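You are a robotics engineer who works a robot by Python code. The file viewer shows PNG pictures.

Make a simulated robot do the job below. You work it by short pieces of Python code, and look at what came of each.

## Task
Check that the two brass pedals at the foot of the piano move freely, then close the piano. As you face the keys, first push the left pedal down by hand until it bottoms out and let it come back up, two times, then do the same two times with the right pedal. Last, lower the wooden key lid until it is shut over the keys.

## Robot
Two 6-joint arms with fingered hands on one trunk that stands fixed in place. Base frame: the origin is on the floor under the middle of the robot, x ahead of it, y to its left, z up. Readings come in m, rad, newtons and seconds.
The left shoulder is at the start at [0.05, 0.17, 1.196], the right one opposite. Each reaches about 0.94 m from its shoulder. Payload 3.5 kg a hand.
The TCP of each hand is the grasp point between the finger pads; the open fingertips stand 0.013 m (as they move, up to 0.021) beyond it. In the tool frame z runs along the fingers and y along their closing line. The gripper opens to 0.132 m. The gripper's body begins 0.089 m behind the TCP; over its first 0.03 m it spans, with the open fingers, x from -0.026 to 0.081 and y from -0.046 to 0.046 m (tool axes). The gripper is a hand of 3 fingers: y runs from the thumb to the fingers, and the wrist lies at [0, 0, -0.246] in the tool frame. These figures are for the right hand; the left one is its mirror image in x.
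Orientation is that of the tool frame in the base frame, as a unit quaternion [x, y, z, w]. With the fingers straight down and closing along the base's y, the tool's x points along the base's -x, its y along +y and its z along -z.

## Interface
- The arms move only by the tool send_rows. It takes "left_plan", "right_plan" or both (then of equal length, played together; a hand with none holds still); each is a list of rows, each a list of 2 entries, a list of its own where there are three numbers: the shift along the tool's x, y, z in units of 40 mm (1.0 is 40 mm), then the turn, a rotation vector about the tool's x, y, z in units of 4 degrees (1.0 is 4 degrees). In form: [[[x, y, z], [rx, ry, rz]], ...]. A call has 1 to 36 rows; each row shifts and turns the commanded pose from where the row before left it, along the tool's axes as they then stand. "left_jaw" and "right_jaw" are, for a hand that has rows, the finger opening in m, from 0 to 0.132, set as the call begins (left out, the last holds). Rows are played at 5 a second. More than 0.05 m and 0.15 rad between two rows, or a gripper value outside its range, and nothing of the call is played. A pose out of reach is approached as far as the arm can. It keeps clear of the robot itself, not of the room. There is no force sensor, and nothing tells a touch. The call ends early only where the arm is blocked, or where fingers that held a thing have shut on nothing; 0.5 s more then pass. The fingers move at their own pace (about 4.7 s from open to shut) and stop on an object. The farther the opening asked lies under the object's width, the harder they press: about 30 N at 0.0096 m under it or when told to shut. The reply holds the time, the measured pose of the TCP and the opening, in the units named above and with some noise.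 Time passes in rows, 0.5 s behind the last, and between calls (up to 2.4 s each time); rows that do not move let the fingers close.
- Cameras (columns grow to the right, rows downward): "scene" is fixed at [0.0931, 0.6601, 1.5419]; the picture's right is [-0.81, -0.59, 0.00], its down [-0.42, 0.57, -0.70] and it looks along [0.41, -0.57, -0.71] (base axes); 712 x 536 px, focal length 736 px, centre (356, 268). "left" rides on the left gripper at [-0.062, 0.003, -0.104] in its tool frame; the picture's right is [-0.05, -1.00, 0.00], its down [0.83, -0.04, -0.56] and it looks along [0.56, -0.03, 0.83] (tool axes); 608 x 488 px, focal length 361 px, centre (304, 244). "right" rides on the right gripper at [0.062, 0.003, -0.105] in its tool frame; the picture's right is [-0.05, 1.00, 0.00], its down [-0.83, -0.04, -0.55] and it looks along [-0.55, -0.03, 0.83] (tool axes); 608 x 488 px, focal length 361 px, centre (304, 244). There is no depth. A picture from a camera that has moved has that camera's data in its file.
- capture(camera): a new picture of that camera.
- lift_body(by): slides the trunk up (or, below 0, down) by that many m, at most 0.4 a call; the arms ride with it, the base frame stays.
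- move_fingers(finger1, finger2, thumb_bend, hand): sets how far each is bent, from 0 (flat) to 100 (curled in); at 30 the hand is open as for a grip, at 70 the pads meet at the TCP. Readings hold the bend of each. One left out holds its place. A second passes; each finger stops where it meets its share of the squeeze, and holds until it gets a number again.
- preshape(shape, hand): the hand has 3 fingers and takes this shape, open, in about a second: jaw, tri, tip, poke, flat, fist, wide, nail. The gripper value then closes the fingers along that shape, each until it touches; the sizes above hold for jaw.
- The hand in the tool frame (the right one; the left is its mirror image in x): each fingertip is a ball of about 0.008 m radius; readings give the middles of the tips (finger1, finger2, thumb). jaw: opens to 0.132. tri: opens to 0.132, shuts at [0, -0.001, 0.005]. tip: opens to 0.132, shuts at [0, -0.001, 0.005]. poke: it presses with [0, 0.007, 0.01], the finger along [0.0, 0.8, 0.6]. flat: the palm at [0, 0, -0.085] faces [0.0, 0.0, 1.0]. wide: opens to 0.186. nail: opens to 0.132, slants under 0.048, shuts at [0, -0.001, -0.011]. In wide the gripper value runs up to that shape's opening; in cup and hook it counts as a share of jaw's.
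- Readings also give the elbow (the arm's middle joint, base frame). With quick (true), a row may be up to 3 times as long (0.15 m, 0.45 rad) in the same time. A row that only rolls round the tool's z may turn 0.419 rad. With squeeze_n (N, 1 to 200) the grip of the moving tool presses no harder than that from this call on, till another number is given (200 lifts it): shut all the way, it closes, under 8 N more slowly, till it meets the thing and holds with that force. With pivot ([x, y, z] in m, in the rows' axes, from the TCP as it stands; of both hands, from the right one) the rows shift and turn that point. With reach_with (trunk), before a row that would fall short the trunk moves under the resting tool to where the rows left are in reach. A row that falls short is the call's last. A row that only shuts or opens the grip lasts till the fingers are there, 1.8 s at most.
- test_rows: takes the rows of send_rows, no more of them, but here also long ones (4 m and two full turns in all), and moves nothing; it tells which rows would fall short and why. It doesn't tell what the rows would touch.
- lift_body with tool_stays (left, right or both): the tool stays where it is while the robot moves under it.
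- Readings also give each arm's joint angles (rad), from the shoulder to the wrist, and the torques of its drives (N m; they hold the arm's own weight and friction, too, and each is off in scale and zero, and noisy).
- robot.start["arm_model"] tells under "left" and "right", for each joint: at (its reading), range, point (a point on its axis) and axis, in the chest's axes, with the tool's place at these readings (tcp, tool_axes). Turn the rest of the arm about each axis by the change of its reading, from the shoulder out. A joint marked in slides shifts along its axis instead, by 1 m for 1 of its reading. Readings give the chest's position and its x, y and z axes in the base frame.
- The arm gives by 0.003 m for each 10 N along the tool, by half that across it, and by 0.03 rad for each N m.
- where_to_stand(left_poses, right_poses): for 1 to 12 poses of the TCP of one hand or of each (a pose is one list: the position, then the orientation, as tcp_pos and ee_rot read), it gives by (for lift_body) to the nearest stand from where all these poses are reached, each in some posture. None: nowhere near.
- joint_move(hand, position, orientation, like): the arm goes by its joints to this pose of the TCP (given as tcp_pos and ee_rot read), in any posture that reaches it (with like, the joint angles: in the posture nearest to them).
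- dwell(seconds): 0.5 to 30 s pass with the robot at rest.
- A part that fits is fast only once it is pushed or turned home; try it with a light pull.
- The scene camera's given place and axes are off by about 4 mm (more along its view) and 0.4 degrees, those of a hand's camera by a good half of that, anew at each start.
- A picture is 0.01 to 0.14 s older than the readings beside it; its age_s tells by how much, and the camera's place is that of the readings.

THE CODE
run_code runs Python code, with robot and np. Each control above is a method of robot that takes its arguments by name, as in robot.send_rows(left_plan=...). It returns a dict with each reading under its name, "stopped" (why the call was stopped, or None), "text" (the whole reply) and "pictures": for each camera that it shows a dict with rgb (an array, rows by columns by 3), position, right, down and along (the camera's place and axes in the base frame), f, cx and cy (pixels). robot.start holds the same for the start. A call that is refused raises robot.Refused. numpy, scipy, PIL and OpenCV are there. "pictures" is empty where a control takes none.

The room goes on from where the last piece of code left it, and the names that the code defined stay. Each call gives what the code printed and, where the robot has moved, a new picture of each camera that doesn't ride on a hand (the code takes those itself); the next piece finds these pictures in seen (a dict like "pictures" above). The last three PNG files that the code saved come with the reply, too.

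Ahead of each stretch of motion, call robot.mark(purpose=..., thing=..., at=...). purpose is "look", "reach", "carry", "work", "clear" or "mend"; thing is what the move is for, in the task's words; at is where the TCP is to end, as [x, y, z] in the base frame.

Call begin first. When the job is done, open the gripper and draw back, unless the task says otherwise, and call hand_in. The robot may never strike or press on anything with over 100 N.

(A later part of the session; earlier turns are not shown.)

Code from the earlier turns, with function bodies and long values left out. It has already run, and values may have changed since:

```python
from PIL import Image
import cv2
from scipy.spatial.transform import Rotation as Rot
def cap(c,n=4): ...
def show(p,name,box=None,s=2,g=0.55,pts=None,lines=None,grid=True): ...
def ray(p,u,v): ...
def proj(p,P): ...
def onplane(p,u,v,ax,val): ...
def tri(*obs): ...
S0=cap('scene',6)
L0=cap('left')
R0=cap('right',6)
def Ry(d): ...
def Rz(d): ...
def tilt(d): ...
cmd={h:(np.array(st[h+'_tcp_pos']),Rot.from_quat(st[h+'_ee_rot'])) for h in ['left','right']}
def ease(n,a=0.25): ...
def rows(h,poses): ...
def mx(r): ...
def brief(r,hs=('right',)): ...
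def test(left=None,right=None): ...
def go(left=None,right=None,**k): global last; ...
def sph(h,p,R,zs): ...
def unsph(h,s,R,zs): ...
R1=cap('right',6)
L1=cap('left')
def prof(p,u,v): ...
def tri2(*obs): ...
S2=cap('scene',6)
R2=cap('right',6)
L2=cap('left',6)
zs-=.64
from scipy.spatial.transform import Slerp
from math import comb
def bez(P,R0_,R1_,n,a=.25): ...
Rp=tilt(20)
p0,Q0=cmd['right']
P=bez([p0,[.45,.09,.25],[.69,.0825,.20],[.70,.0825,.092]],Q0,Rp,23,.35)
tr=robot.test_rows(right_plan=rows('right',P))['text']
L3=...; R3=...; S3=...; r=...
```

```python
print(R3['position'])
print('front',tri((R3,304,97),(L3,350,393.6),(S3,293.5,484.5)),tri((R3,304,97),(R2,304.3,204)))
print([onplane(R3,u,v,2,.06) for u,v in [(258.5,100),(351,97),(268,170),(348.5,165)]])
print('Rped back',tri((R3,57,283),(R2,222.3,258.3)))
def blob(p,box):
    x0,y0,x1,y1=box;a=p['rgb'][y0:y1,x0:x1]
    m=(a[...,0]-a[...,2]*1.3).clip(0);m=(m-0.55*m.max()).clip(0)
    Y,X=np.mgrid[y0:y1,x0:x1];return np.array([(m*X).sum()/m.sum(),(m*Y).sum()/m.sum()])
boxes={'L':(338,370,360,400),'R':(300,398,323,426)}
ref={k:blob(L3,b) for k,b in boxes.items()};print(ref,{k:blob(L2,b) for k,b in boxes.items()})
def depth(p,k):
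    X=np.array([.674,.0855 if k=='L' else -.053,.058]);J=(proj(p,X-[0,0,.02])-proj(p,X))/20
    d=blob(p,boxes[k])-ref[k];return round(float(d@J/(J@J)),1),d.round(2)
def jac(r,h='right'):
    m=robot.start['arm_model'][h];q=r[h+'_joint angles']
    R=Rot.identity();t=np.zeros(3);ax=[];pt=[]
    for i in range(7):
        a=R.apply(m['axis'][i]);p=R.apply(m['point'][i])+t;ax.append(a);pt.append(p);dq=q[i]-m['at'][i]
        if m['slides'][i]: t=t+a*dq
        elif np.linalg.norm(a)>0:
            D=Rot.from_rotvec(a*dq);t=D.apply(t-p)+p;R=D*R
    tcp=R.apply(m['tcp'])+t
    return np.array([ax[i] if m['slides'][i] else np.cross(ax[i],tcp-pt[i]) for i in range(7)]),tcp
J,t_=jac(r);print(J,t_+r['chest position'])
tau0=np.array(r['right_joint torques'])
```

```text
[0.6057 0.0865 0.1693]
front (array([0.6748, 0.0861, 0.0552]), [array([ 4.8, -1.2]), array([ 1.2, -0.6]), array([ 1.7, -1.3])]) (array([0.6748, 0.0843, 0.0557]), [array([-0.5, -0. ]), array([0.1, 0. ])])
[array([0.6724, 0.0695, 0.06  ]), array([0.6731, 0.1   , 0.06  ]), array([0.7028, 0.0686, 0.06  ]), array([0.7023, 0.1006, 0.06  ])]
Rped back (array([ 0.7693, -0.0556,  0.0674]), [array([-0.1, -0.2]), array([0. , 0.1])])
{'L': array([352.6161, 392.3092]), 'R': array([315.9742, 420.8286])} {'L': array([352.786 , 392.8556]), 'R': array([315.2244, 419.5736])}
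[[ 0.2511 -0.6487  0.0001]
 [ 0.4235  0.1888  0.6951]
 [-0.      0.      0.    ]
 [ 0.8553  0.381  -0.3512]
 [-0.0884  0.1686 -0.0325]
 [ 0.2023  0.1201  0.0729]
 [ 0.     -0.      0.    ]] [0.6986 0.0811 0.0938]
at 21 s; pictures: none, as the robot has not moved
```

```python
def line(p,n,Q=None,h='right',a=.3):
    p0,Q0=cmd[h];return bez([p0,p],Q0,Q if Q is not None else Q0,n,a)
def chk(k,save=True):
    global Lc,Rc
    Lc=cap('left',6);Rc=cap('right',2)
    print('depth mm',depth(Lc,k),'dtau',(np.array(last['right_joint torques'])-tau0).round(2))
    if save: show(Rc,'r.png',s=1);show(Lc,'l.png',(280,360,420,470),6)
robot.mark(purpose="work",thing="left pedal",at=[0.702,0.0845,0.05])
r=go(right=line([.702,.0852,.056],6));chk('L')
```

```text
t 22.8 stopped None chest [0.0002, 0.0002, 0.5566]
right tcp [0.7028, 0.0882, 0.0654] cmd [0.702  0.0852 0.056 ] rot err [ 0.   -0.04  0.  ] w 0.0 bend [75.0, 74.0, 74.0]
  q [-0.424, 1.176, 0.0, 0.255, -0.185, -0.866, -1.047] tau [3.25, -1.23, -0.58, -1.71, -0.49, -1.56, -0.02] tips [[0.0121, -0.0021, 0.0005], [-0.0121, -0.0012, 0.0031], [-0.0001, -0.002, 0.0012]]
depth mm (7.4, array([-0.78, -2.73])) dtau [  3.51 -18.83   0.33   4.8   -0.34  -1.8   -0.08]
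at 23 s; pictures: scene, r.png, l.png
```

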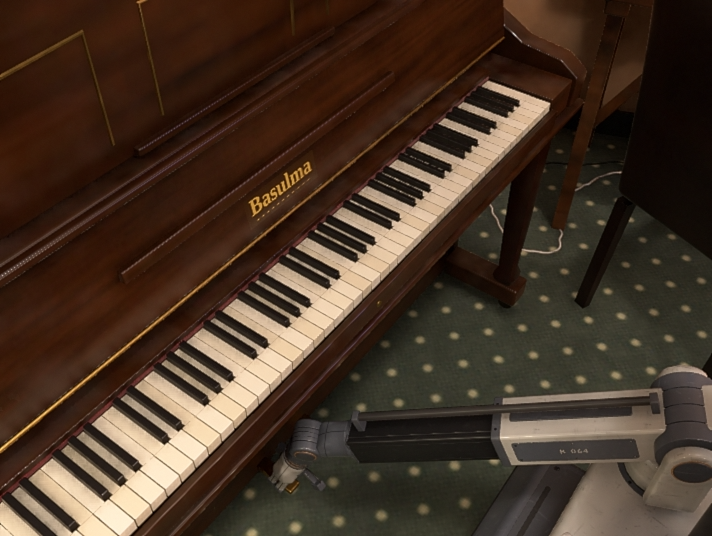

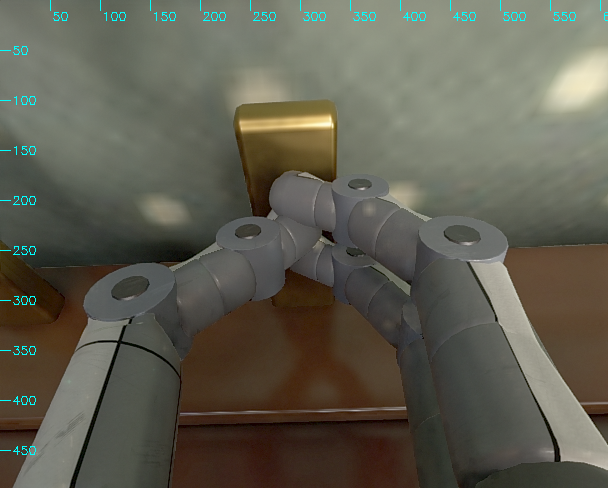

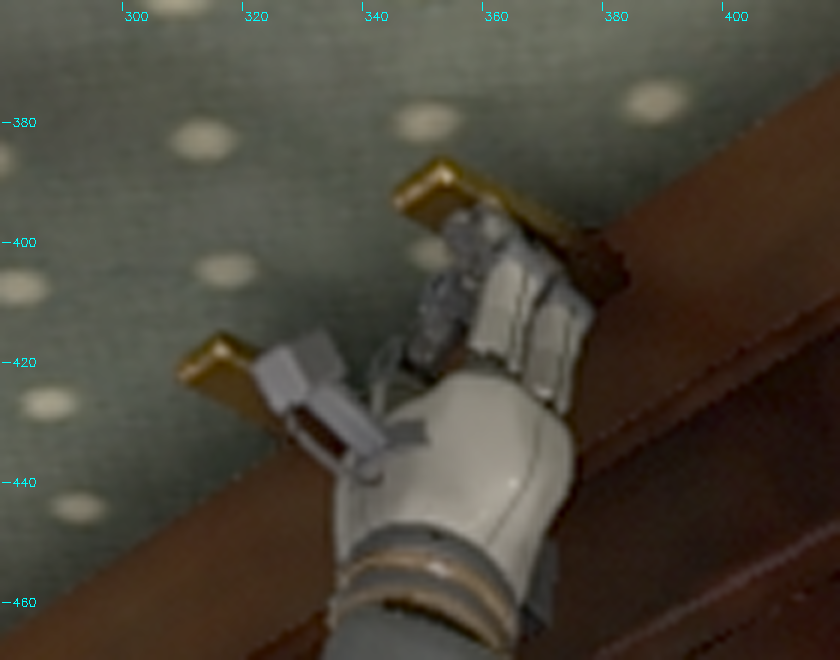

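```python
def force():
    J,_=jac(last);d=np.array(last['right_joint torques'])-tau0;W=np.array([1,1,0,.15,2,2,0])
    return np.linalg.lstsq(J*W[:,None],d*W,rcond=None)[0].round(1)
print(force())
r=go(right=line([.703,.0845,.044],3));chk('L');print(force())
```

```text
[  2.6  -4.7 -26.9]
t 23.9 stopped None chest [-0.0001, 0.0001, 0.5566]
right tcp [0.7018, 0.0859, 0.059] cmd [0.703  0.0845 0.044 ] rot err [-0.09 -0.04 -0.13] w 0.0 bend [77.0, 74.0, 77.0]
  q [-0.424, 1.164, 0.0, 0.26, -0.188, -0.853, -1.044] tau [3.03, -4.01, -0.54, 3.08, 0.11, -1.15, -0.05] tips [[0.0122, -0.0062, -0.0021], [-0.0121, -0.0018, 0.0018], [-0.0001, 0.0016, -0.0022]]
depth mm (12.2, array([-0.5, -4.6])) dtau [  3.29 -21.61   0.37   9.59   0.26  -1.39  -0.11]
[  5.5  -2.6 -33.3]
at 24 s; pictures: scene, r.png, l.png
```

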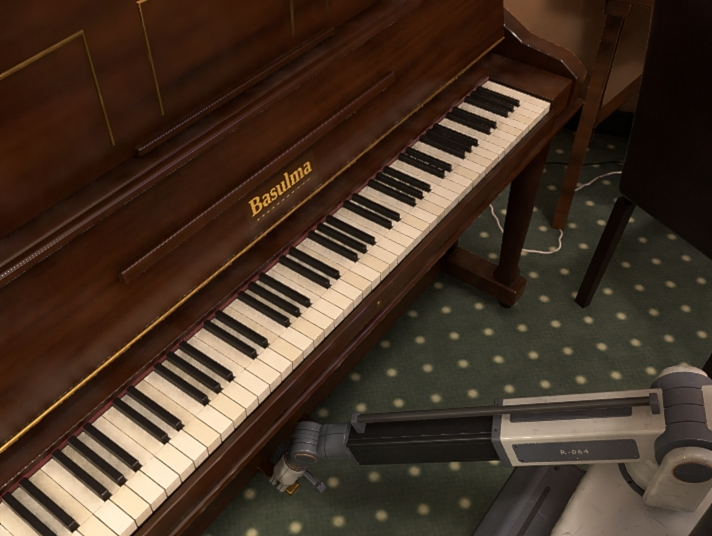

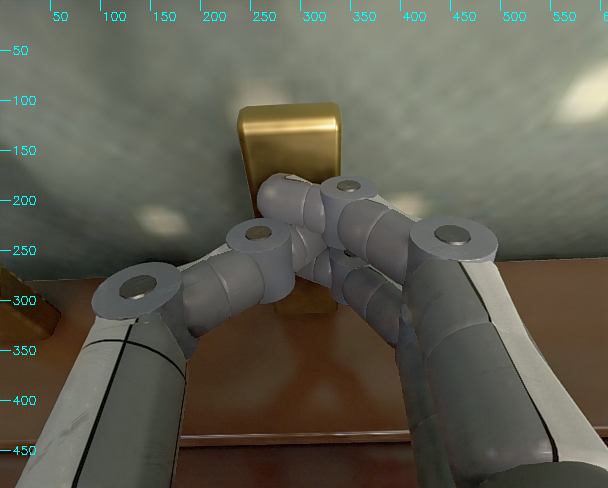

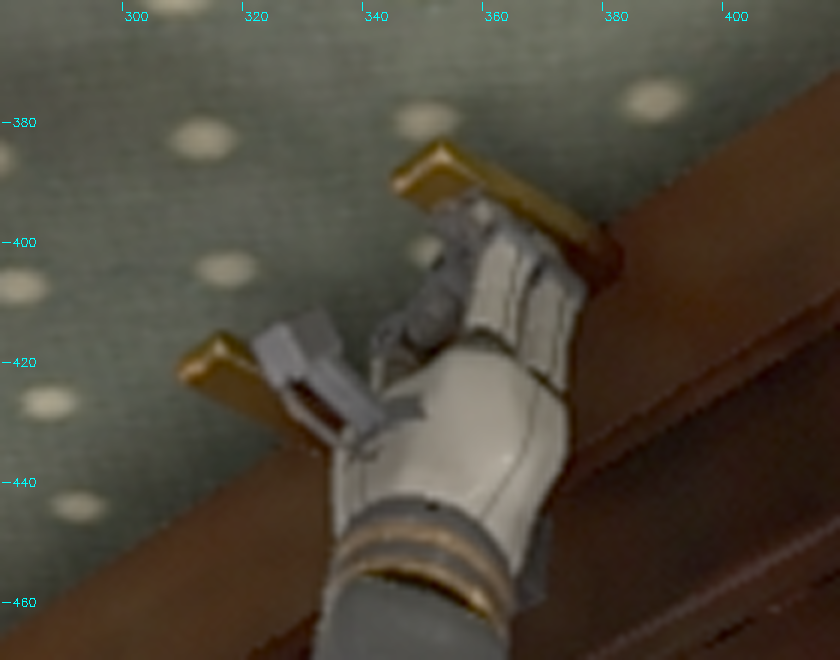

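```python
def corner(p,k):
    # subpixel match of the pedal's front corner against its rest picture
    c={'L':(344,387,358,395),'R':(307,414,320,422)}[k]
    f=lambda q:cv2.resize((q['rgb'][...,0]-q['rgb'][...,2]+0.3*q['rgb'][...,0]).astype(np.float32),None,fx=8,fy=8,interpolation=cv2.INTER_CUBIC)
    A=f(L3)[c[1]*8:c[3]*8,c[0]*8:c[2]*8];B=f(p)[(c[1]-16)*8:(c[3]+3)*8,(c[0]-4)*8:(c[2]+4)*8]
    m=cv2.matchTemplate(B,A,cv2.TM_CCOEFF_NORMED);_,s,_,l=cv2.minMaxLoc(m)
    return np.array([l[0]/8-4,l[1]/8-16]),s
def depth(p,k):
    X=np.array([.674,.0855 if k=='L' else -.053,.058]);J=(proj(p,X-[0,0,.02])-proj(p,X))/20
    d,s=corner(p,k);return round(float(d[1]/J[1]),1),d,round(s,2)
def fk(): return (jac(last)[1]+last['chest position']).round(4)
print(depth(Lc,'L'),depth(Lc,'R'),fk())
r=go(right=line([.704,.0845,.032],3));chk('L');print(force(),fk())
```

```text
(14.3, array([-0.625, -5.375]), 0.92) (1.7, array([-0.125, -0.625]), 0.95) [0.7026 0.0869 0.0576]
t 24.8 stopped None chest [-0.001, 0.0006, 0.5572]
right tcp [0.7039, 0.0856, 0.0505] cmd [0.704  0.0845 0.032 ] rot err [-0.09 -0.04 -0.13] w 0.0 bend [77.0, 75.0, 77.0]
  q [-0.422, 1.155, 0.0, 0.262, -0.19, -0.846, -1.042] tau [2.67, -10.56, -0.93, 11.6, 0.55, -0.59, -0.06] tips [[0.0122, -0.0062, -0.0021], [-0.0121, -0.0018, 0.0018], [0.0004, 0.002, -0.0027]]
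depth mm (21.7, array([-0.875, -8.125]), 0.88) dtau [  2.93 -28.16  -0.02  18.11   0.7   -0.83  -0.12]
[ 10.9   0.1 -47.1] [0.7014 0.0855 0.0517]
at 25 s; pictures: scene, r.png, l.png
```

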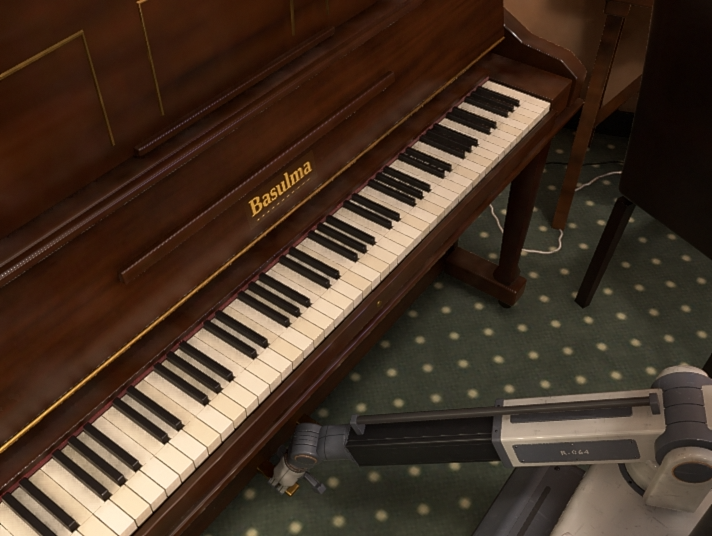

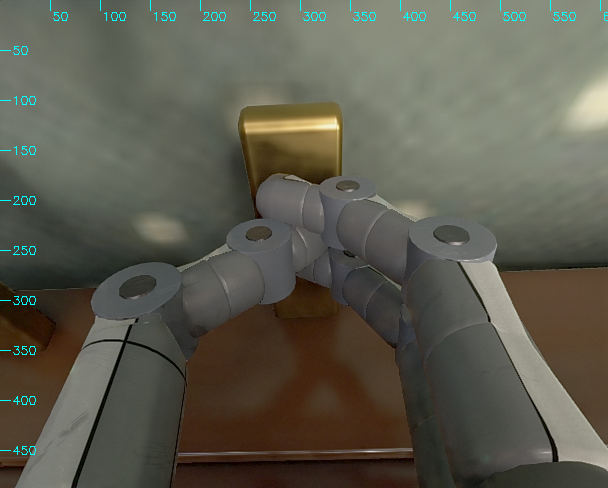

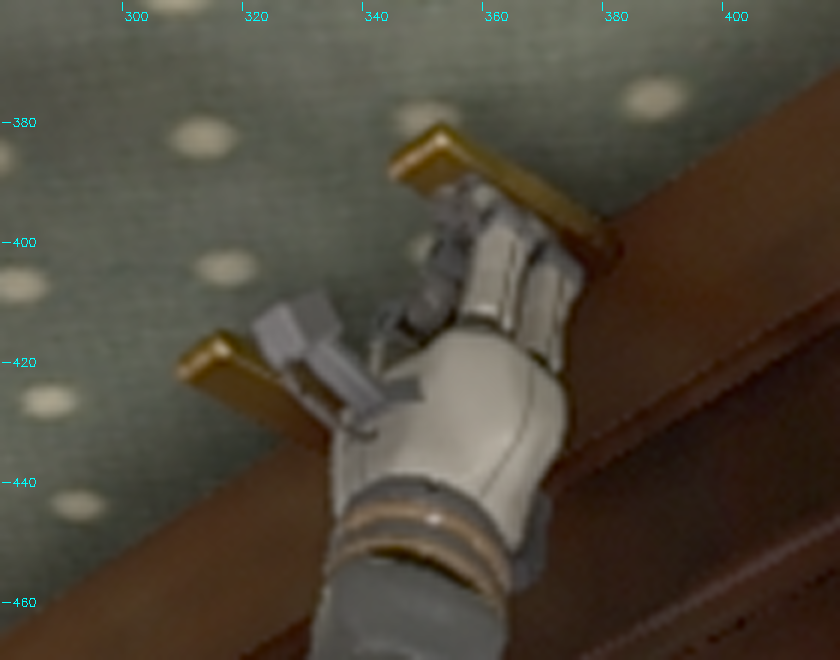

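```python
print(depth(Lc,'R'));Rprev=Rc
r=go(right=line([.703,.0845,.026],2));chk('L');print(depth(Lc,'R'),force(),fk())
```

```text
(2.0, array([ 0.  , -0.75]), 0.98)
t 25.4 stopped None chest [-0.0013, 0.0005, 0.5573]
right tcp [0.7037, 0.0851, 0.0502] cmd [0.703  0.0845 0.026 ] rot err [-0.11 -0.15 -0.02] w 0.0 bend [77.0, 75.0, 77.0]
  q [-0.422, 1.152, 0.0, 0.262, -0.192, -0.841, -1.042] tau [0.53, -19.33, -0.65, 14.99, 1.35, -1.18, 0.03] tips [[0.0115, -0.0059, -0.0022], [-0.0121, -0.0018, 0.0018], [-0.0001, 0.0031, -0.0016]]
depth mm (22.4, array([-0.875, -8.375]), 0.87) dtau [  0.79 -36.93   0.26  21.5    1.5   -1.42  -0.03]
(2.3, array([ 0.25 , -0.875]), 0.99) [ 10.5   3.  -60.1] [0.7008 0.0851 0.0501]
at 25 s; pictures: scene, r.png, l.png
```

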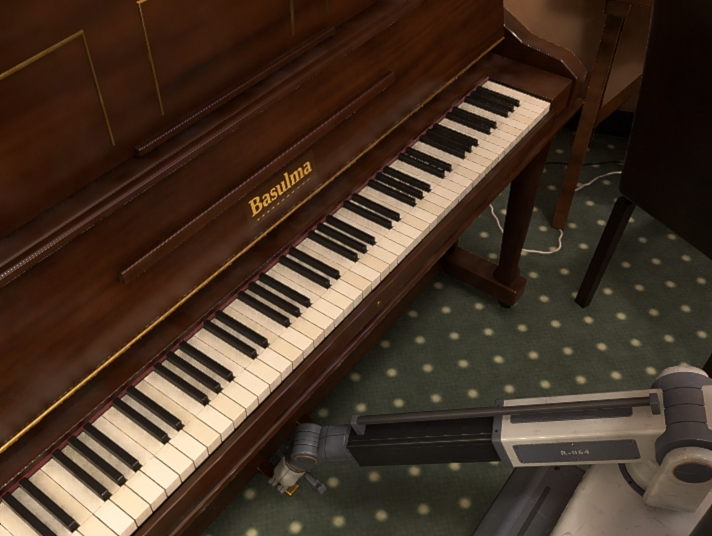

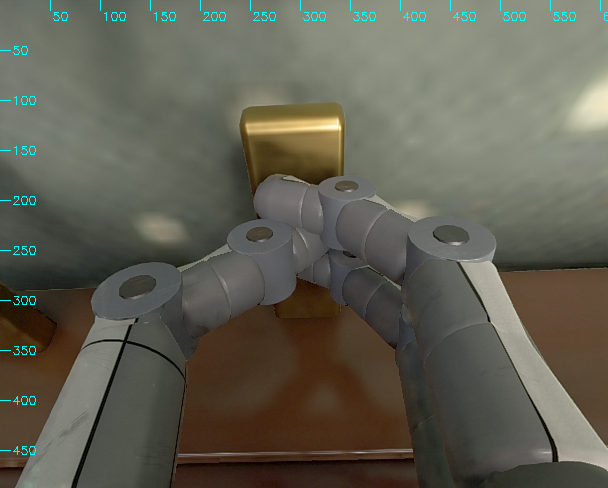

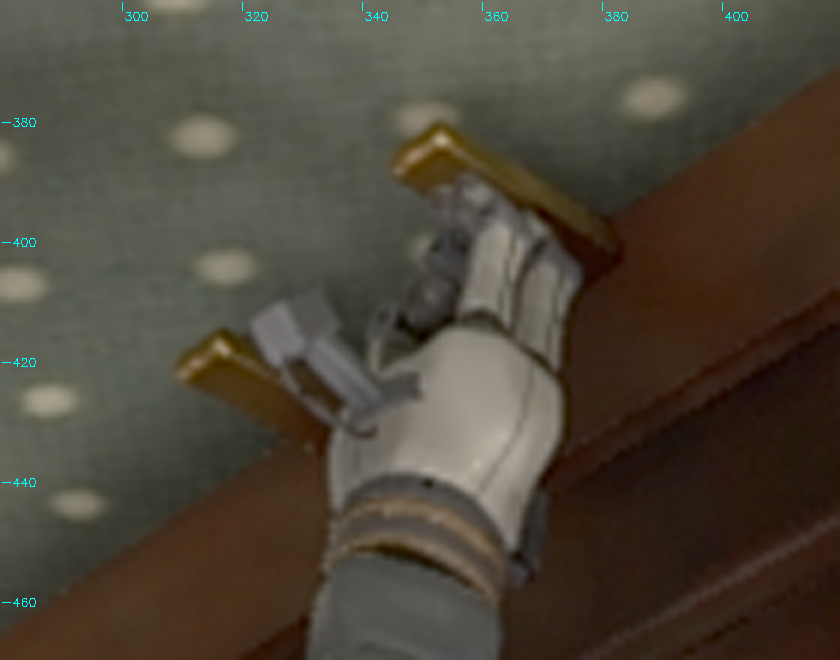

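```python
r=go(right=line([.700,.0845,.087],7));chk('L',False);print(depth(Lc,'R'),force(),fk())
up=depth(Lc,'L')[0]-depth(Lc,'R')[0];show(Lc,'l0.png',(280,360,420,470),6)
if abs(up)<2 and not r['stopped']:
    r=go(right=line([.702,.0845,.030],9));chk('L');print(depth(Lc,'R'),force(),fk())
```

```text
t 27.3 stopped None chest [0.0009, 0.0007, 0.5578]
right tcp [0.6996, 0.0829, 0.0874] cmd [0.7    0.0845 0.087 ] rot err [-0.23  0.3  -0.04] w 0.0 bend [77.0, 75.0, 76.0]
  q [-0.424, 1.206, 0.0, 0.244, -0.183, -0.897, -1.054] tau [-0.8, 17.93, -0.93, -6.16, -0.18, 0.24, 0.08] tips [[0.012, -0.007, 0.0002], [-0.0118, -0.0028, 0.0025], [0.0, 0.0019, -0.0015]]
depth mm (-0.0, array([-0.25,  0.  ]), 0.99) dtau [-0.54  0.33 -0.02  0.35 -0.03  0.    0.02]
(1.0, array([ 0.   , -0.375]), 0.98) [-0.4  0.5  0.6] [0.6993 0.0852 0.0908]
t 29.3 stopped None chest [-0.001, 0.0005, 0.5579]
right tcp [0.7013, 0.0863, 0.0491] cmd [0.702  0.0845 0.03  ] rot err [-0.21 -0.15 -0.15] w 0.001 bend [78.0, 75.0, 73.0]
  q [-0.426, 1.15, 0.0, 0.262, -0.195, -0.84, -1.035] tau [1.65, -11.43, -0.95, 8.79, 1.04, -1.2, 0.03] tips [[0.0115, -0.008, -0.0035], [-0.012, -0.0032, 0.0015], [-0.0004, 0.0011, -0.0029]]
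depth mm (34.8, array([ -2.75, -13.  ]), 0.84) dtau [  1.91 -29.03  -0.04  15.3    1.19  -1.44  -0.03]
(1.3, array([ 0. , -0.5]), 0.98) [  7.4   0.5 -46.2] [0.6996 0.087  0.0495]
at 29 s; pictures: scene, l0.png, r.png, l.png
```

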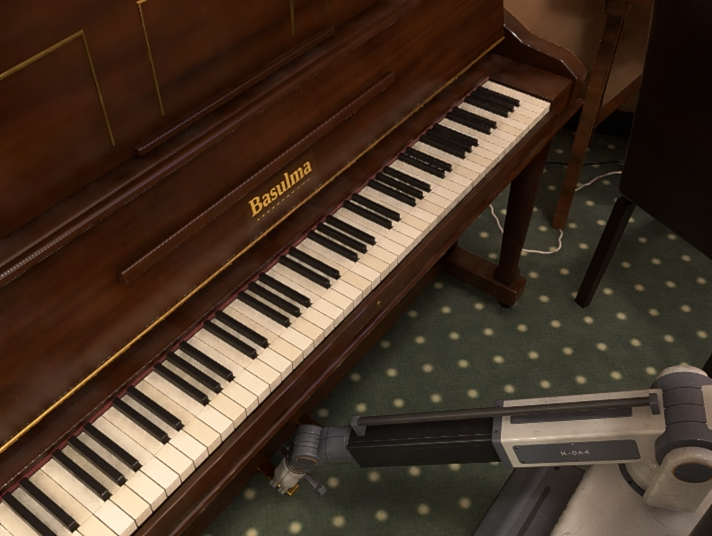

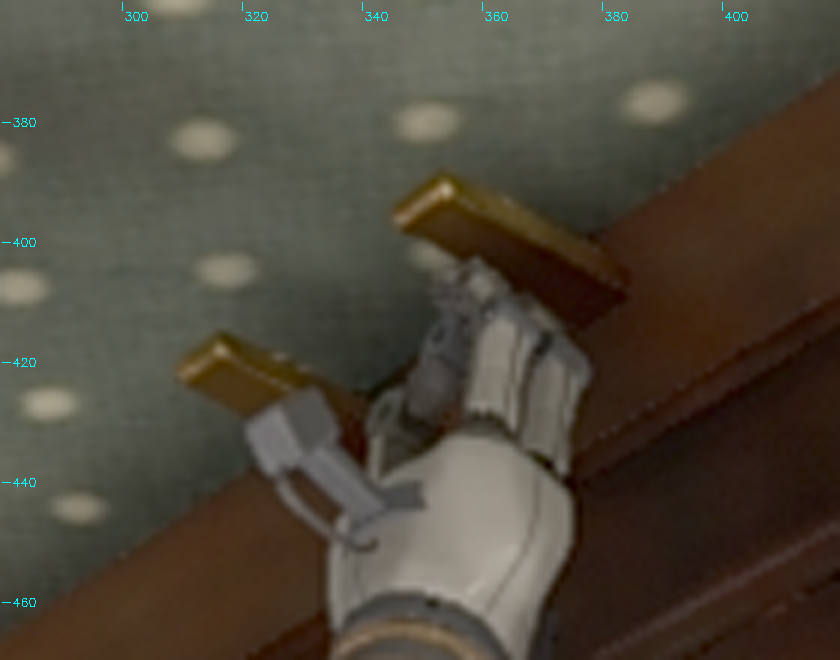

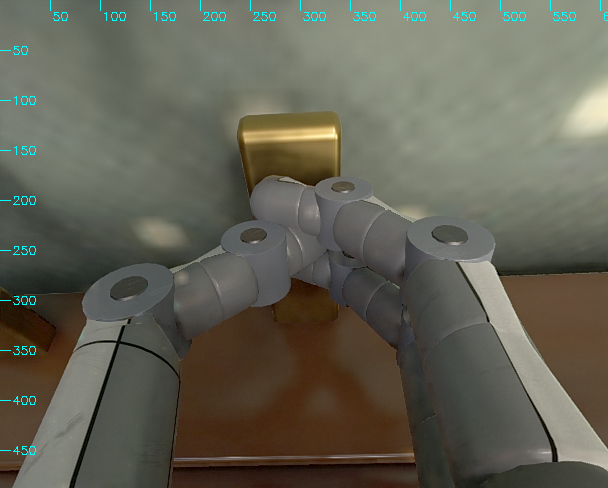

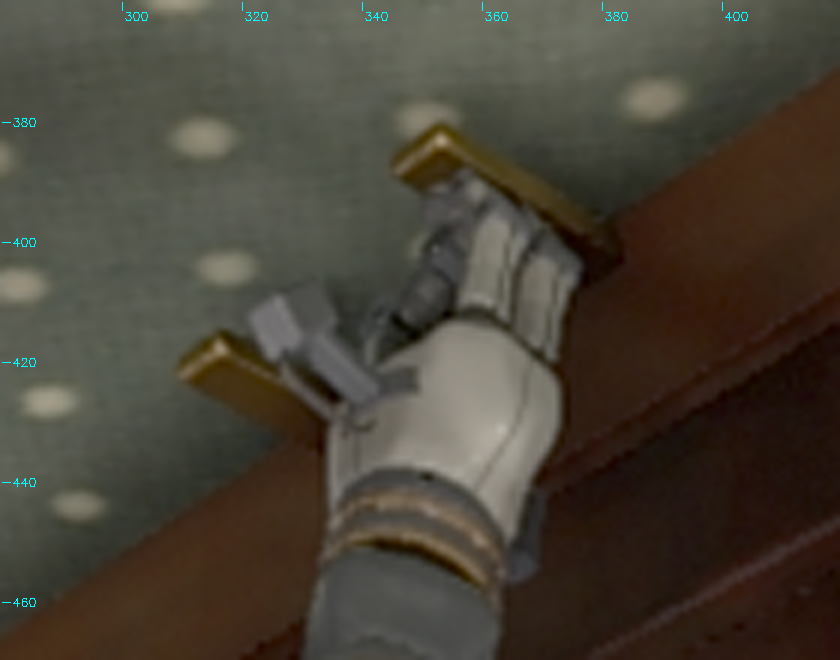

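```python
def corner(p,k):
    c={'L':(344,387,358,395),'R':(307,414,320,422)}[k]
    f=lambda q:cv2.resize((q['rgb'][...,0]-q['rgb'][...,2]*1.2).astype(np.float32),None,fx=8,fy=8,interpolation=cv2.INTER_CUBIC)
    A=f(L3)[c[1]*8:c[3]*8,c[0]*8:c[2]*8];B=f(p)[(c[1]-11)*8:(c[3]+3)*8,(c[0]-2)*8:(c[2]+2)*8]
    m=cv2.matchTemplate(B,A,cv2.TM_CCOEFF_NORMED);_,s,_,l=cv2.minMaxLoc(m)
    return np.array([l[0]/8-2,l[1]/8-11]),s
d=depth(Lc,'L')[0]-depth(Lc,'R')[0];print('net depth',d)
if d>19:
    r=go(right=line([.700,.0845,.084],7))
    robot.mark(purpose="reach",thing="right pedal",at=[0.699,-0.052,0.088])
    r=go(right=bez([cmd['right'][0],[.70,.075,.105],[.699,-.045,.11],[.699,-.052,.088]],Rp,Rp,8))
    chk('R');print(depth(Lc,'L'),force(),fk());tau0=np.array(r['right_joint torques'])
    show(Rc,'r.png',s=2)
```

```text
net depth 21.099999999999998
t 31.2 stopped None chest [0.0006, 0.0001, 0.5568]
right tcp [0.7001, 0.0833, 0.0848] cmd [0.7    0.0845 0.084 ] rot err [-0.23  0.3  -0.04] w 0.0 bend [77.0, 75.0, 76.0]
  q [-0.422, 1.201, 0.0, 0.244, -0.183, -0.894, -1.054] tau [-0.41, 17.3, -0.77, -6.63, -0.2, 0.24, 0.01] tips [[0.0119, -0.0076, 0.0], [-0.0119, -0.0014, 0.0021], [-0.0002, 0.0021, -0.0006]]
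t 33.3 stopped None chest [0.0006, -0.0, 0.5568]
right tcp [0.697, -0.0524, 0.0886] cmd [ 0.699 -0.052  0.088] rot err [-0.11  0.3  -0.02] w 0.0014 bend [77.0, 71.0, 74.0]
  q [-0.206, 1.182, 0.0, 0.202, -0.096, -0.845, -1.311] tau [-0.61, 16.6, -1.28, -6.96, -0.14, 0.2, 0.08] tips [[0.012, -0.0061, -0.0002], [-0.0122, 0.0051, 0.0057], [-0.0004, -0.0043, -0.0009]]
depth mm (1.3, array([ 0.375, -0.5  ]), 0.99) dtau [-0.35 -1.   -0.37 -0.45  0.01 -0.04  0.02]
(-0.7, array([-0.125,  0.25 ]), 0.99) [ 0.1  0.4 -1.6] [ 0.697  -0.0529  0.0908]
at 33 s; pictures: scene, l.png, r.png
```

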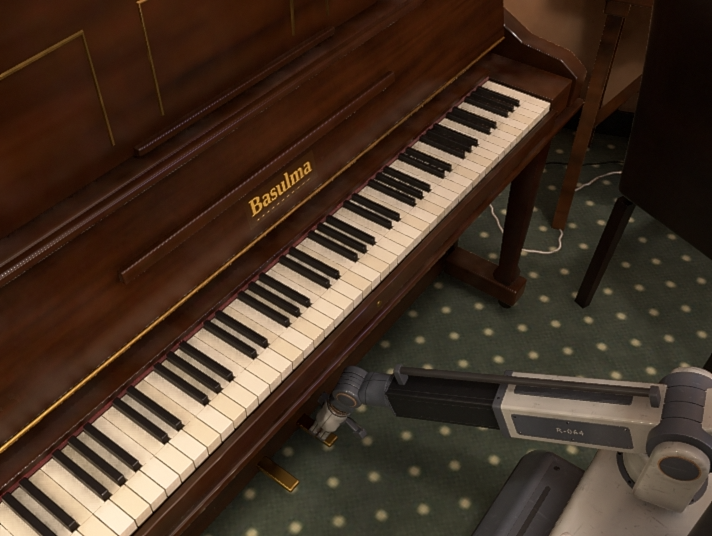

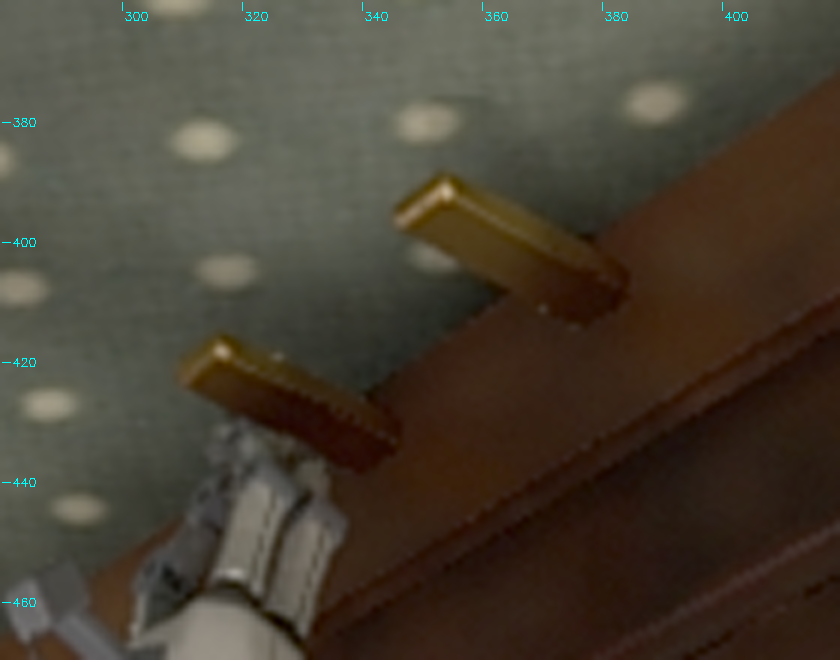

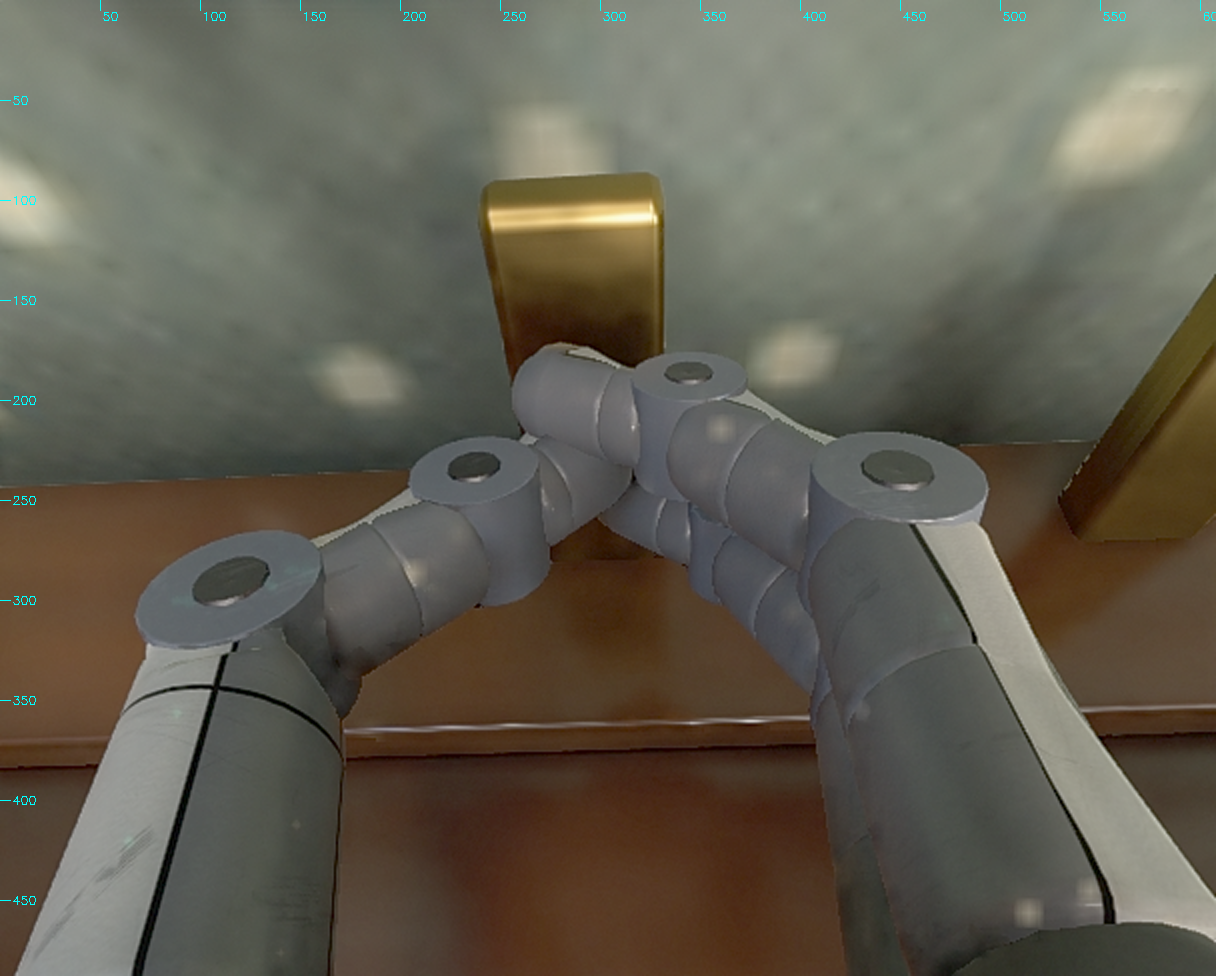

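```python
robot.mark(purpose="work",thing="right pedal",at=[0.702,-0.053,0.05])
off=depth(Lc,'R')[0]-depth(Lc,'L')[0]
r=go(right=line([.702,-.0535,.030],9));chk('R');print(depth(Lc,'L'),off,force(),fk())
```

```text
t 35.6 stopped None chest [-0.0013, 0.001, 0.5559]
right tcp [0.7004, -0.0532, 0.0503] cmd [ 0.702  -0.0535  0.03  ] rot err [-0.23 -0.51 -0.04] w 0.0007 bend [78.0, 75.0, 74.0]
  q [-0.206, 1.122, 0.0, 0.222, -0.106, -0.777, -1.302] tau [3.88, -12.62, -0.68, 9.91, 0.04, -1.96, 0.05] tips [[0.012, -0.007, -0.0033], [-0.0118, -0.0028, 0.0015], [-0.0003, 0.0007, -0.0031]]
depth mm (22.4, array([ 0.625, -8.375]), 0.98) dtau [  4.49 -29.22   0.6   16.87   0.18  -2.16  -0.03]
(0.7, array([-0.25, -0.25]), 0.99) 2.0 [  7.9  -4.6 -48.8] [ 0.7    -0.0515  0.0479]
at 36 s; pictures: scene, r.png, l.png
```

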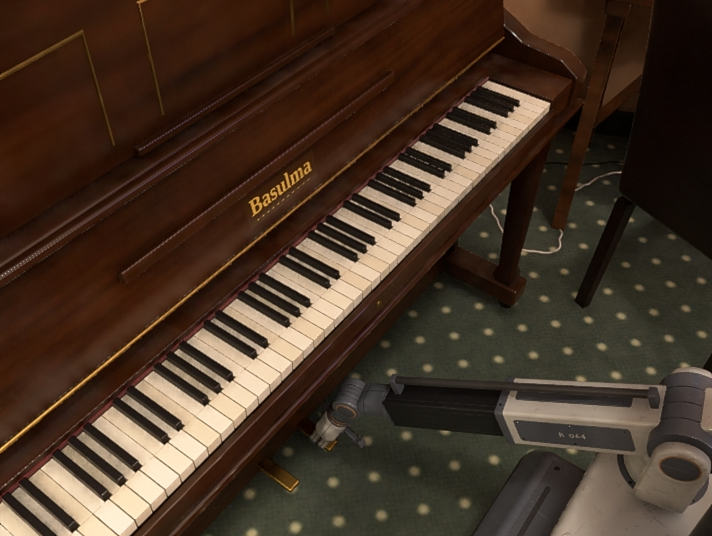

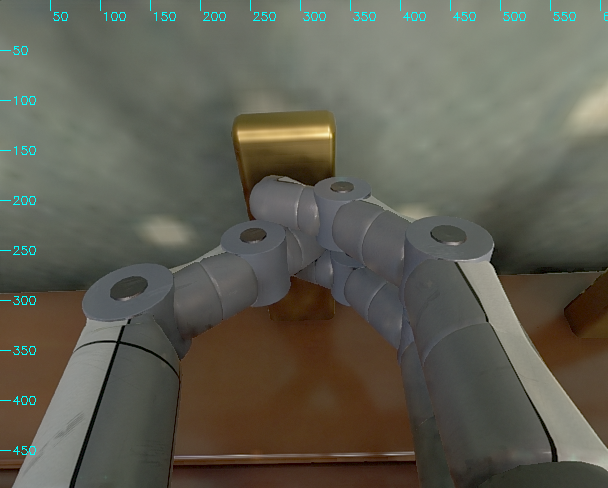

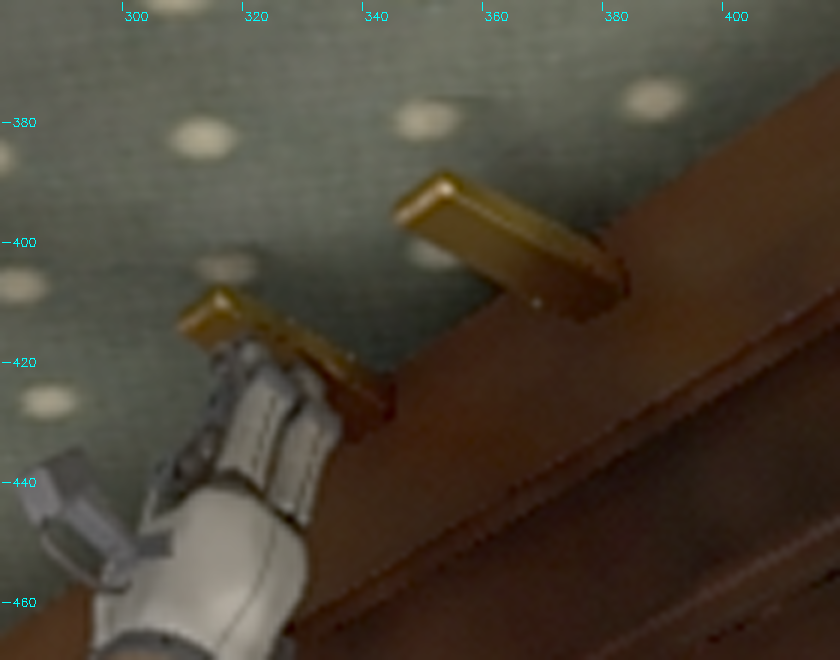

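```python
net=lambda:depth(Lc,'R')[0]-depth(Lc,'L')[0]-off
d1=net()
r=go(right=line([.7015,-.054,.026],2));chk('R',False);d2=net();print('net',d1,d2,force(),fk())
if d2-d1<1.0 and not r['stopped']:
    r=go(right=line([.699,-.053,.087],7));chk('R',False);print('up',net(),force());show(Lc,'l0.png',(280,360,420,470),6)
    if abs(net())<2:
        r=go(right=line([.702,-.054,.029],9));chk('R');print('net',net(),force(),fk())
```

```text
t 36.2 stopped None chest [-0.0016, 0.001, 0.556]
right tcp [0.7003, -0.0537, 0.0506] cmd [ 0.7015 -0.054   0.026 ] rot err [-0.21 -0.51 -0.15] w 0.0 bend [78.0, 75.0, 75.0]
  q [-0.206, 1.122, 0.0, 0.222, -0.106, -0.777, -1.302] tau [2.49, -18.27, -0.81, 15.37, 0.27, -1.83, 0.03] tips [[0.012, -0.007, -0.0033], [-0.0127, -0.0025, 0.0017], [-0.0004, 0.0028, -0.0029]]
depth mm (23.0, array([ 0.625, -8.625]), 0.98) dtau [  3.1  -34.87   0.47  22.33   0.41  -2.03  -0.05]
net 19.7 19.7 [ 11.4  -2.2 -60.2] [ 0.6997 -0.0515  0.048 ]
t 38.1 stopped None chest [-0.0003, 0.0011, 0.5563]
right tcp [0.6964, -0.0527, 0.0868] cmd [ 0.699 -0.053  0.087] rot err [-0.11  0.19 -0.02] w 0.0 bend [77.0, 74.0, 76.0]
  q [-0.206, 1.178, 0.0, 0.202, -0.096, -0.841, -1.312] tau [-0.1, 15.74, -0.66, -6.82, 0.01, 0.33, -0.01] tips [[0.0124, -0.0063, -0.0009], [-0.0116, -0.0009, 0.0031], [0.0, 0.0018, -0.0007]]
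depth mm (1.3, array([-0.125, -0.5  ]), 0.99) dtau [ 0.51 -0.86  0.62  0.14  0.15  0.13 -0.09]
up 0.0 [ 1.1 -0.2 -2. ]
t 40.2 stopped None chest [-0.0017, -0.0002, 0.5576]
right tcp [0.6999, -0.0539, 0.0487] cmd [ 0.702 -0.054  0.029] rot err [-0.32 -0.28 -0.17] w 0.0001 bend [78.0, 75.0, 75.0]
  q [-0.204, 1.122, 0.0, 0.222, -0.105, -0.78, -1.304] tau [1.29, -12.57, -0.85, 12.97, 0.42, -1.45, -0.02] tips [[0.0123, -0.0076, -0.003], [-0.0117, -0.0028, 0.0007], [-0.0001, 0.0023, -0.0032]]
depth mm (23.1, array([ 0.5  , -8.625]), 0.98) dtau [  1.9  -29.17   0.43  19.93   0.56  -1.65  -0.1 ]
net 19.8 [  9.5  -0.7 -50.6] [ 0.6991 -0.054   0.0494]
at 40 s; pictures: scene, l0.png, r.png, l.png
```

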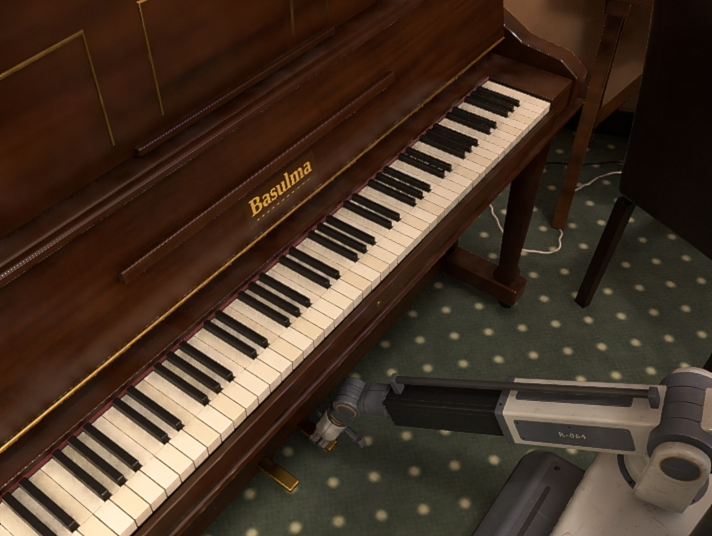

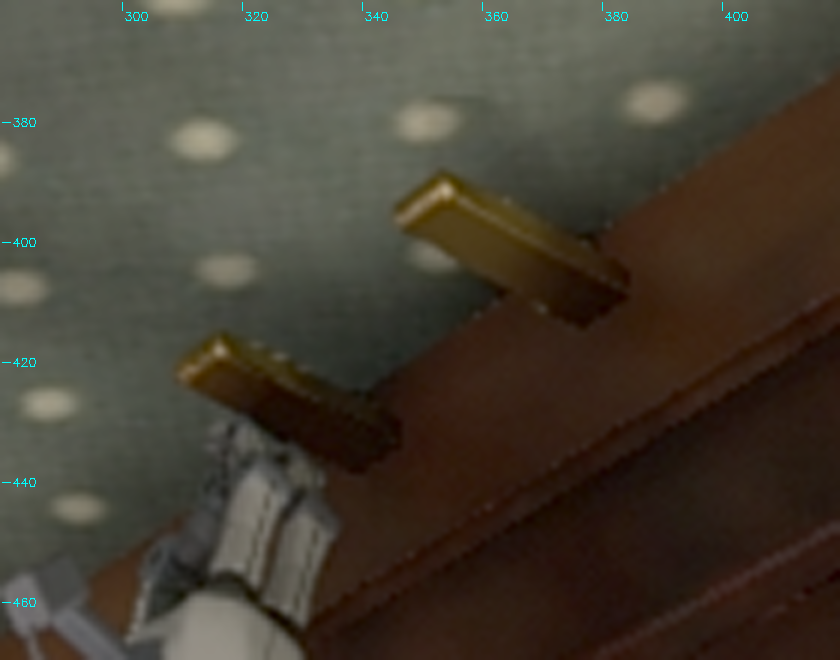

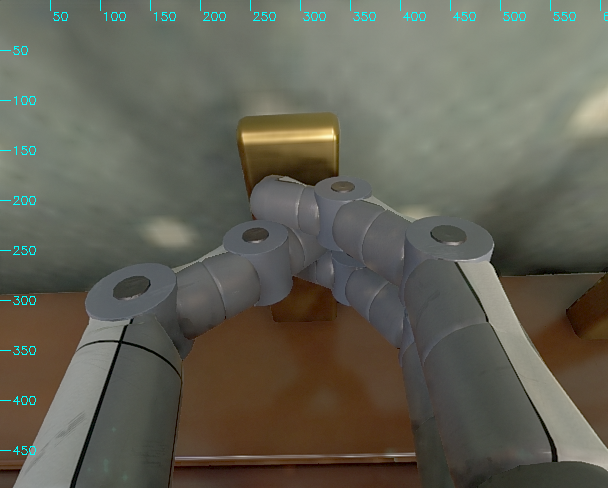

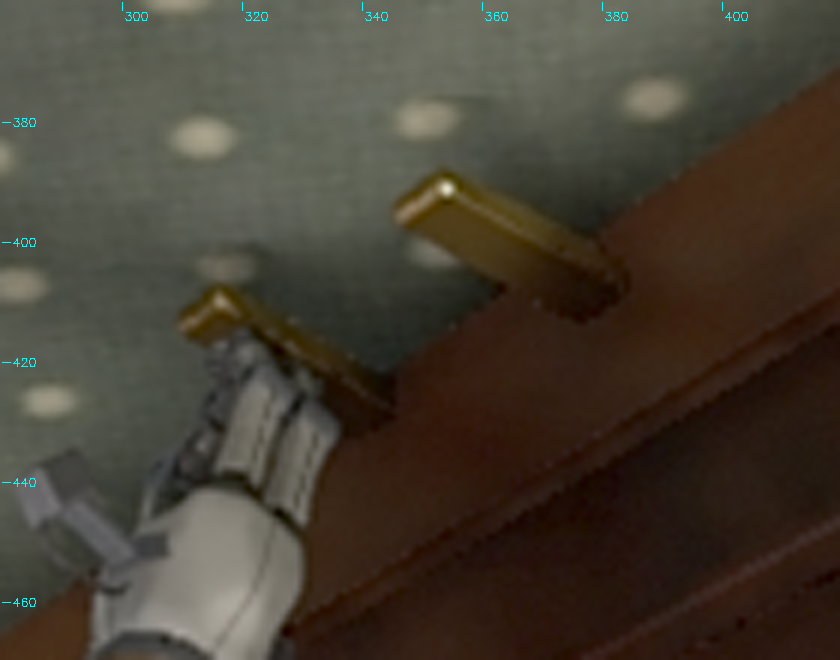

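```python
print('hinge end',onplane(S2,504,36.5,0,.687),onplane(S2,504,36.5,2,.793))
for uv in [(504,25),(522,43),(560,59),(576,77),(569,104),(571,79.5),(490,53),(503,0),(503.5,20),(504,36.5)]: print(uv,onplane(S2,*uv,1,-.69))
print('slip top front',tri2((R1,300,103),(S0,233,445),(L1,450,232),(L0,304,112.5)))
def rect(p,ys,phis,x=.72):
    out=np.zeros((len(phis),len(ys),3),np.float32);c=p['position']
    PH,Y=np.meshgrid(np.radians(phis),ys,indexing='ij');rr=np.hypot(x-c[0],.95-c[2])
    D=np.stack([rr*np.sin(PH),Y-c[1],-rr*np.cos(PH)],-1);z=D@p['along']
    u=(p['cx']+p['f']*(D@p['right'])/z).astype(np.float32);v=(p['cy']+p['f']*(D@p['down'])/z).astype(np.float32)
    return cv2.remap(p['rgb'].astype(np.float32),u,v,cv2.INTER_CUBIC)
try:
    import matplotlib; print('mpl ok')
except Exception as e: print(e)
ims=[]
for p,ys,ph in [(S2,np.linspace(.15,.30,330),(52,45)),(R0,np.linspace(-.12,-.25,330),(54,41)),(R1,np.linspace(.15,.26,330),(76,64))]:
    phis=np.linspace(*ph,800);a=rect(p,ys,phis);a=(255*(a.clip(0)/255)**.5).clip(0,255).astype(np.uint8).copy()
    for k in range(ph[1]+1,ph[0]):
        y=int(np.argmin(abs(phis-k)));cv2.line(a,(0,y),(12,y),(0,255,255));cv2.putText(a,str(k),(14,y+4),0,.45,(0,255,255))
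    ims.append(a);print(p['position'])
Image.fromarray(np.hstack(ims)).save('prof.png')
```

```text
hinge end [ 0.687  -0.6921  0.7813] [ 0.6779 -0.6713  0.793 ]
(504, 25) [ 0.69   -0.69    0.8072]
(522, 43) [ 0.6437 -0.69    0.7809]
(560, 59) [ 0.5562 -0.69    0.773 ]
(576, 77) [ 0.5149 -0.69    0.7459]
(569, 104) [ 0.5161 -0.69    0.6813]
(571, 79.5) [ 0.524 -0.69   0.737]
(490, 53) [ 0.7126 -0.69    0.7356]
(503, 0) [ 0.7005 -0.69    0.8585]
(503.5, 20) [ 0.6928 -0.69    0.8174]
(504, 36.5) [ 0.6861 -0.69    0.7825]
slip top front (array([0.5135, 0.7036]), [-7.2, -6.3, 10.7, 3.8])
No module named 'matplotlib'
[0.0931 0.6601 1.5419]
[ 0.4367 -0.1579  1.26  ]
[0.3496 0.097  1.1223]
at 40 s; pictures: prof.png
```

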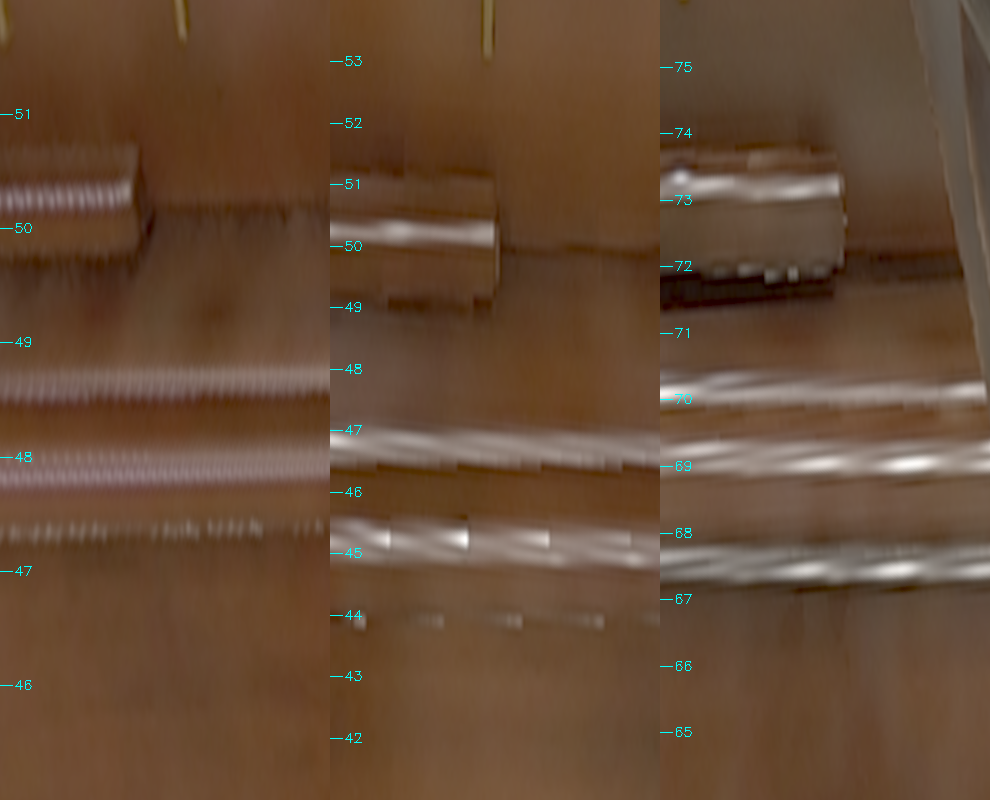

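```python
r=go(right=line([.699,-.053,.086],7))
Q=tilt(38)
P=bez([cmd['right'][0],[.69,-.05,.17],[.47,.16,.30],[.445,.19,.47]],Rp,Q,20,.3)
w=np.array([p-q.apply([0,0,.246]) for p,q in P]);print(w[::3], min(sph('right',p,q,zs)[2] for p,q in P))
test(right=P)
if robot.test_rows(right_plan=rows('right',P))['text'].startswith('every'):
    robot.mark(purpose="clear",thing="right pedal",at=[.445,.19,.47])
    r=go(right=P,right_jaw=0.06)
    R4=cap('right');show(R4,'r.png');chk('R',False);print(depth(Lc,'L'));show(Lc,'l.png')
```

```text
t 42.2 stopped None chest [0.0002, 0.0009, 0.5559]
right tcp [0.6969, -0.0522, 0.0857] cmd [ 0.699 -0.053  0.086] rot err [-0.23  0.19 -0.04] w 0.0 bend [77.0, 74.0, 76.0]
  q [-0.208, 1.178, 0.0, 0.204, -0.098, -0.843, -1.311] tau [-0.45, 16.72, -0.7, -6.91, -0.04, 0.27, 0.04] tips [[0.0115, -0.0072, -0.0008], [-0.0126, -0.0006, 0.0037], [0.0003, 0.0019, -0.0013]]
[[ 0.6136 -0.0527  0.3213]
 [ 0.5801 -0.0309  0.3676]
 [ 0.5117  0.0206  0.4253]
 [ 0.4405  0.0758  0.481 ]
 [ 0.3734  0.1286  0.5409]
 [ 0.3179  0.172   0.6098]
 [ 0.2947  0.1892  0.66  ]] 0.4360659462486078
R max (np.float64(0.03386249551721657), np.float64(0.020059593647567975))
every row is in reach
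right fingertips at the last pose, as now bent (base frame): [[0.434, 0.183, 0.463], [0.455, 0.189, 0.475], [0.443, 0.192, 0.471]]
t 46.7 stopped None chest [-0.0, 0.001, 0.5559]
right tcp [0.4432, 0.1909, 0.4712] cmd [0.445 0.19  0.47 ] rot err [-0.25  0.44  0.03] w 0.0599 bend [52.0, 51.0, 52.0]
  q [-0.979, 1.819, 0.0, 0.028, -0.539, -1.433, -0.625] tau [-0.7, 11.71, -0.42, 5.8, -0.67, 0.23, 0.01] tips [[0.0122, 0.0381, 0.0045], [-0.012, 0.0378, 0.0062], [-0.0006, -0.0395, 0.0041]]
depth mm (0.7, array([ 0.375, -0.25 ]), 0.99) dtau [-0.09 -4.89  0.86 12.76 -0.53  0.03 -0.07]
(-0.7, array([-0.25,  0.25]), 0.99)
at 47 s; pictures: scene, r.png, l.png
```

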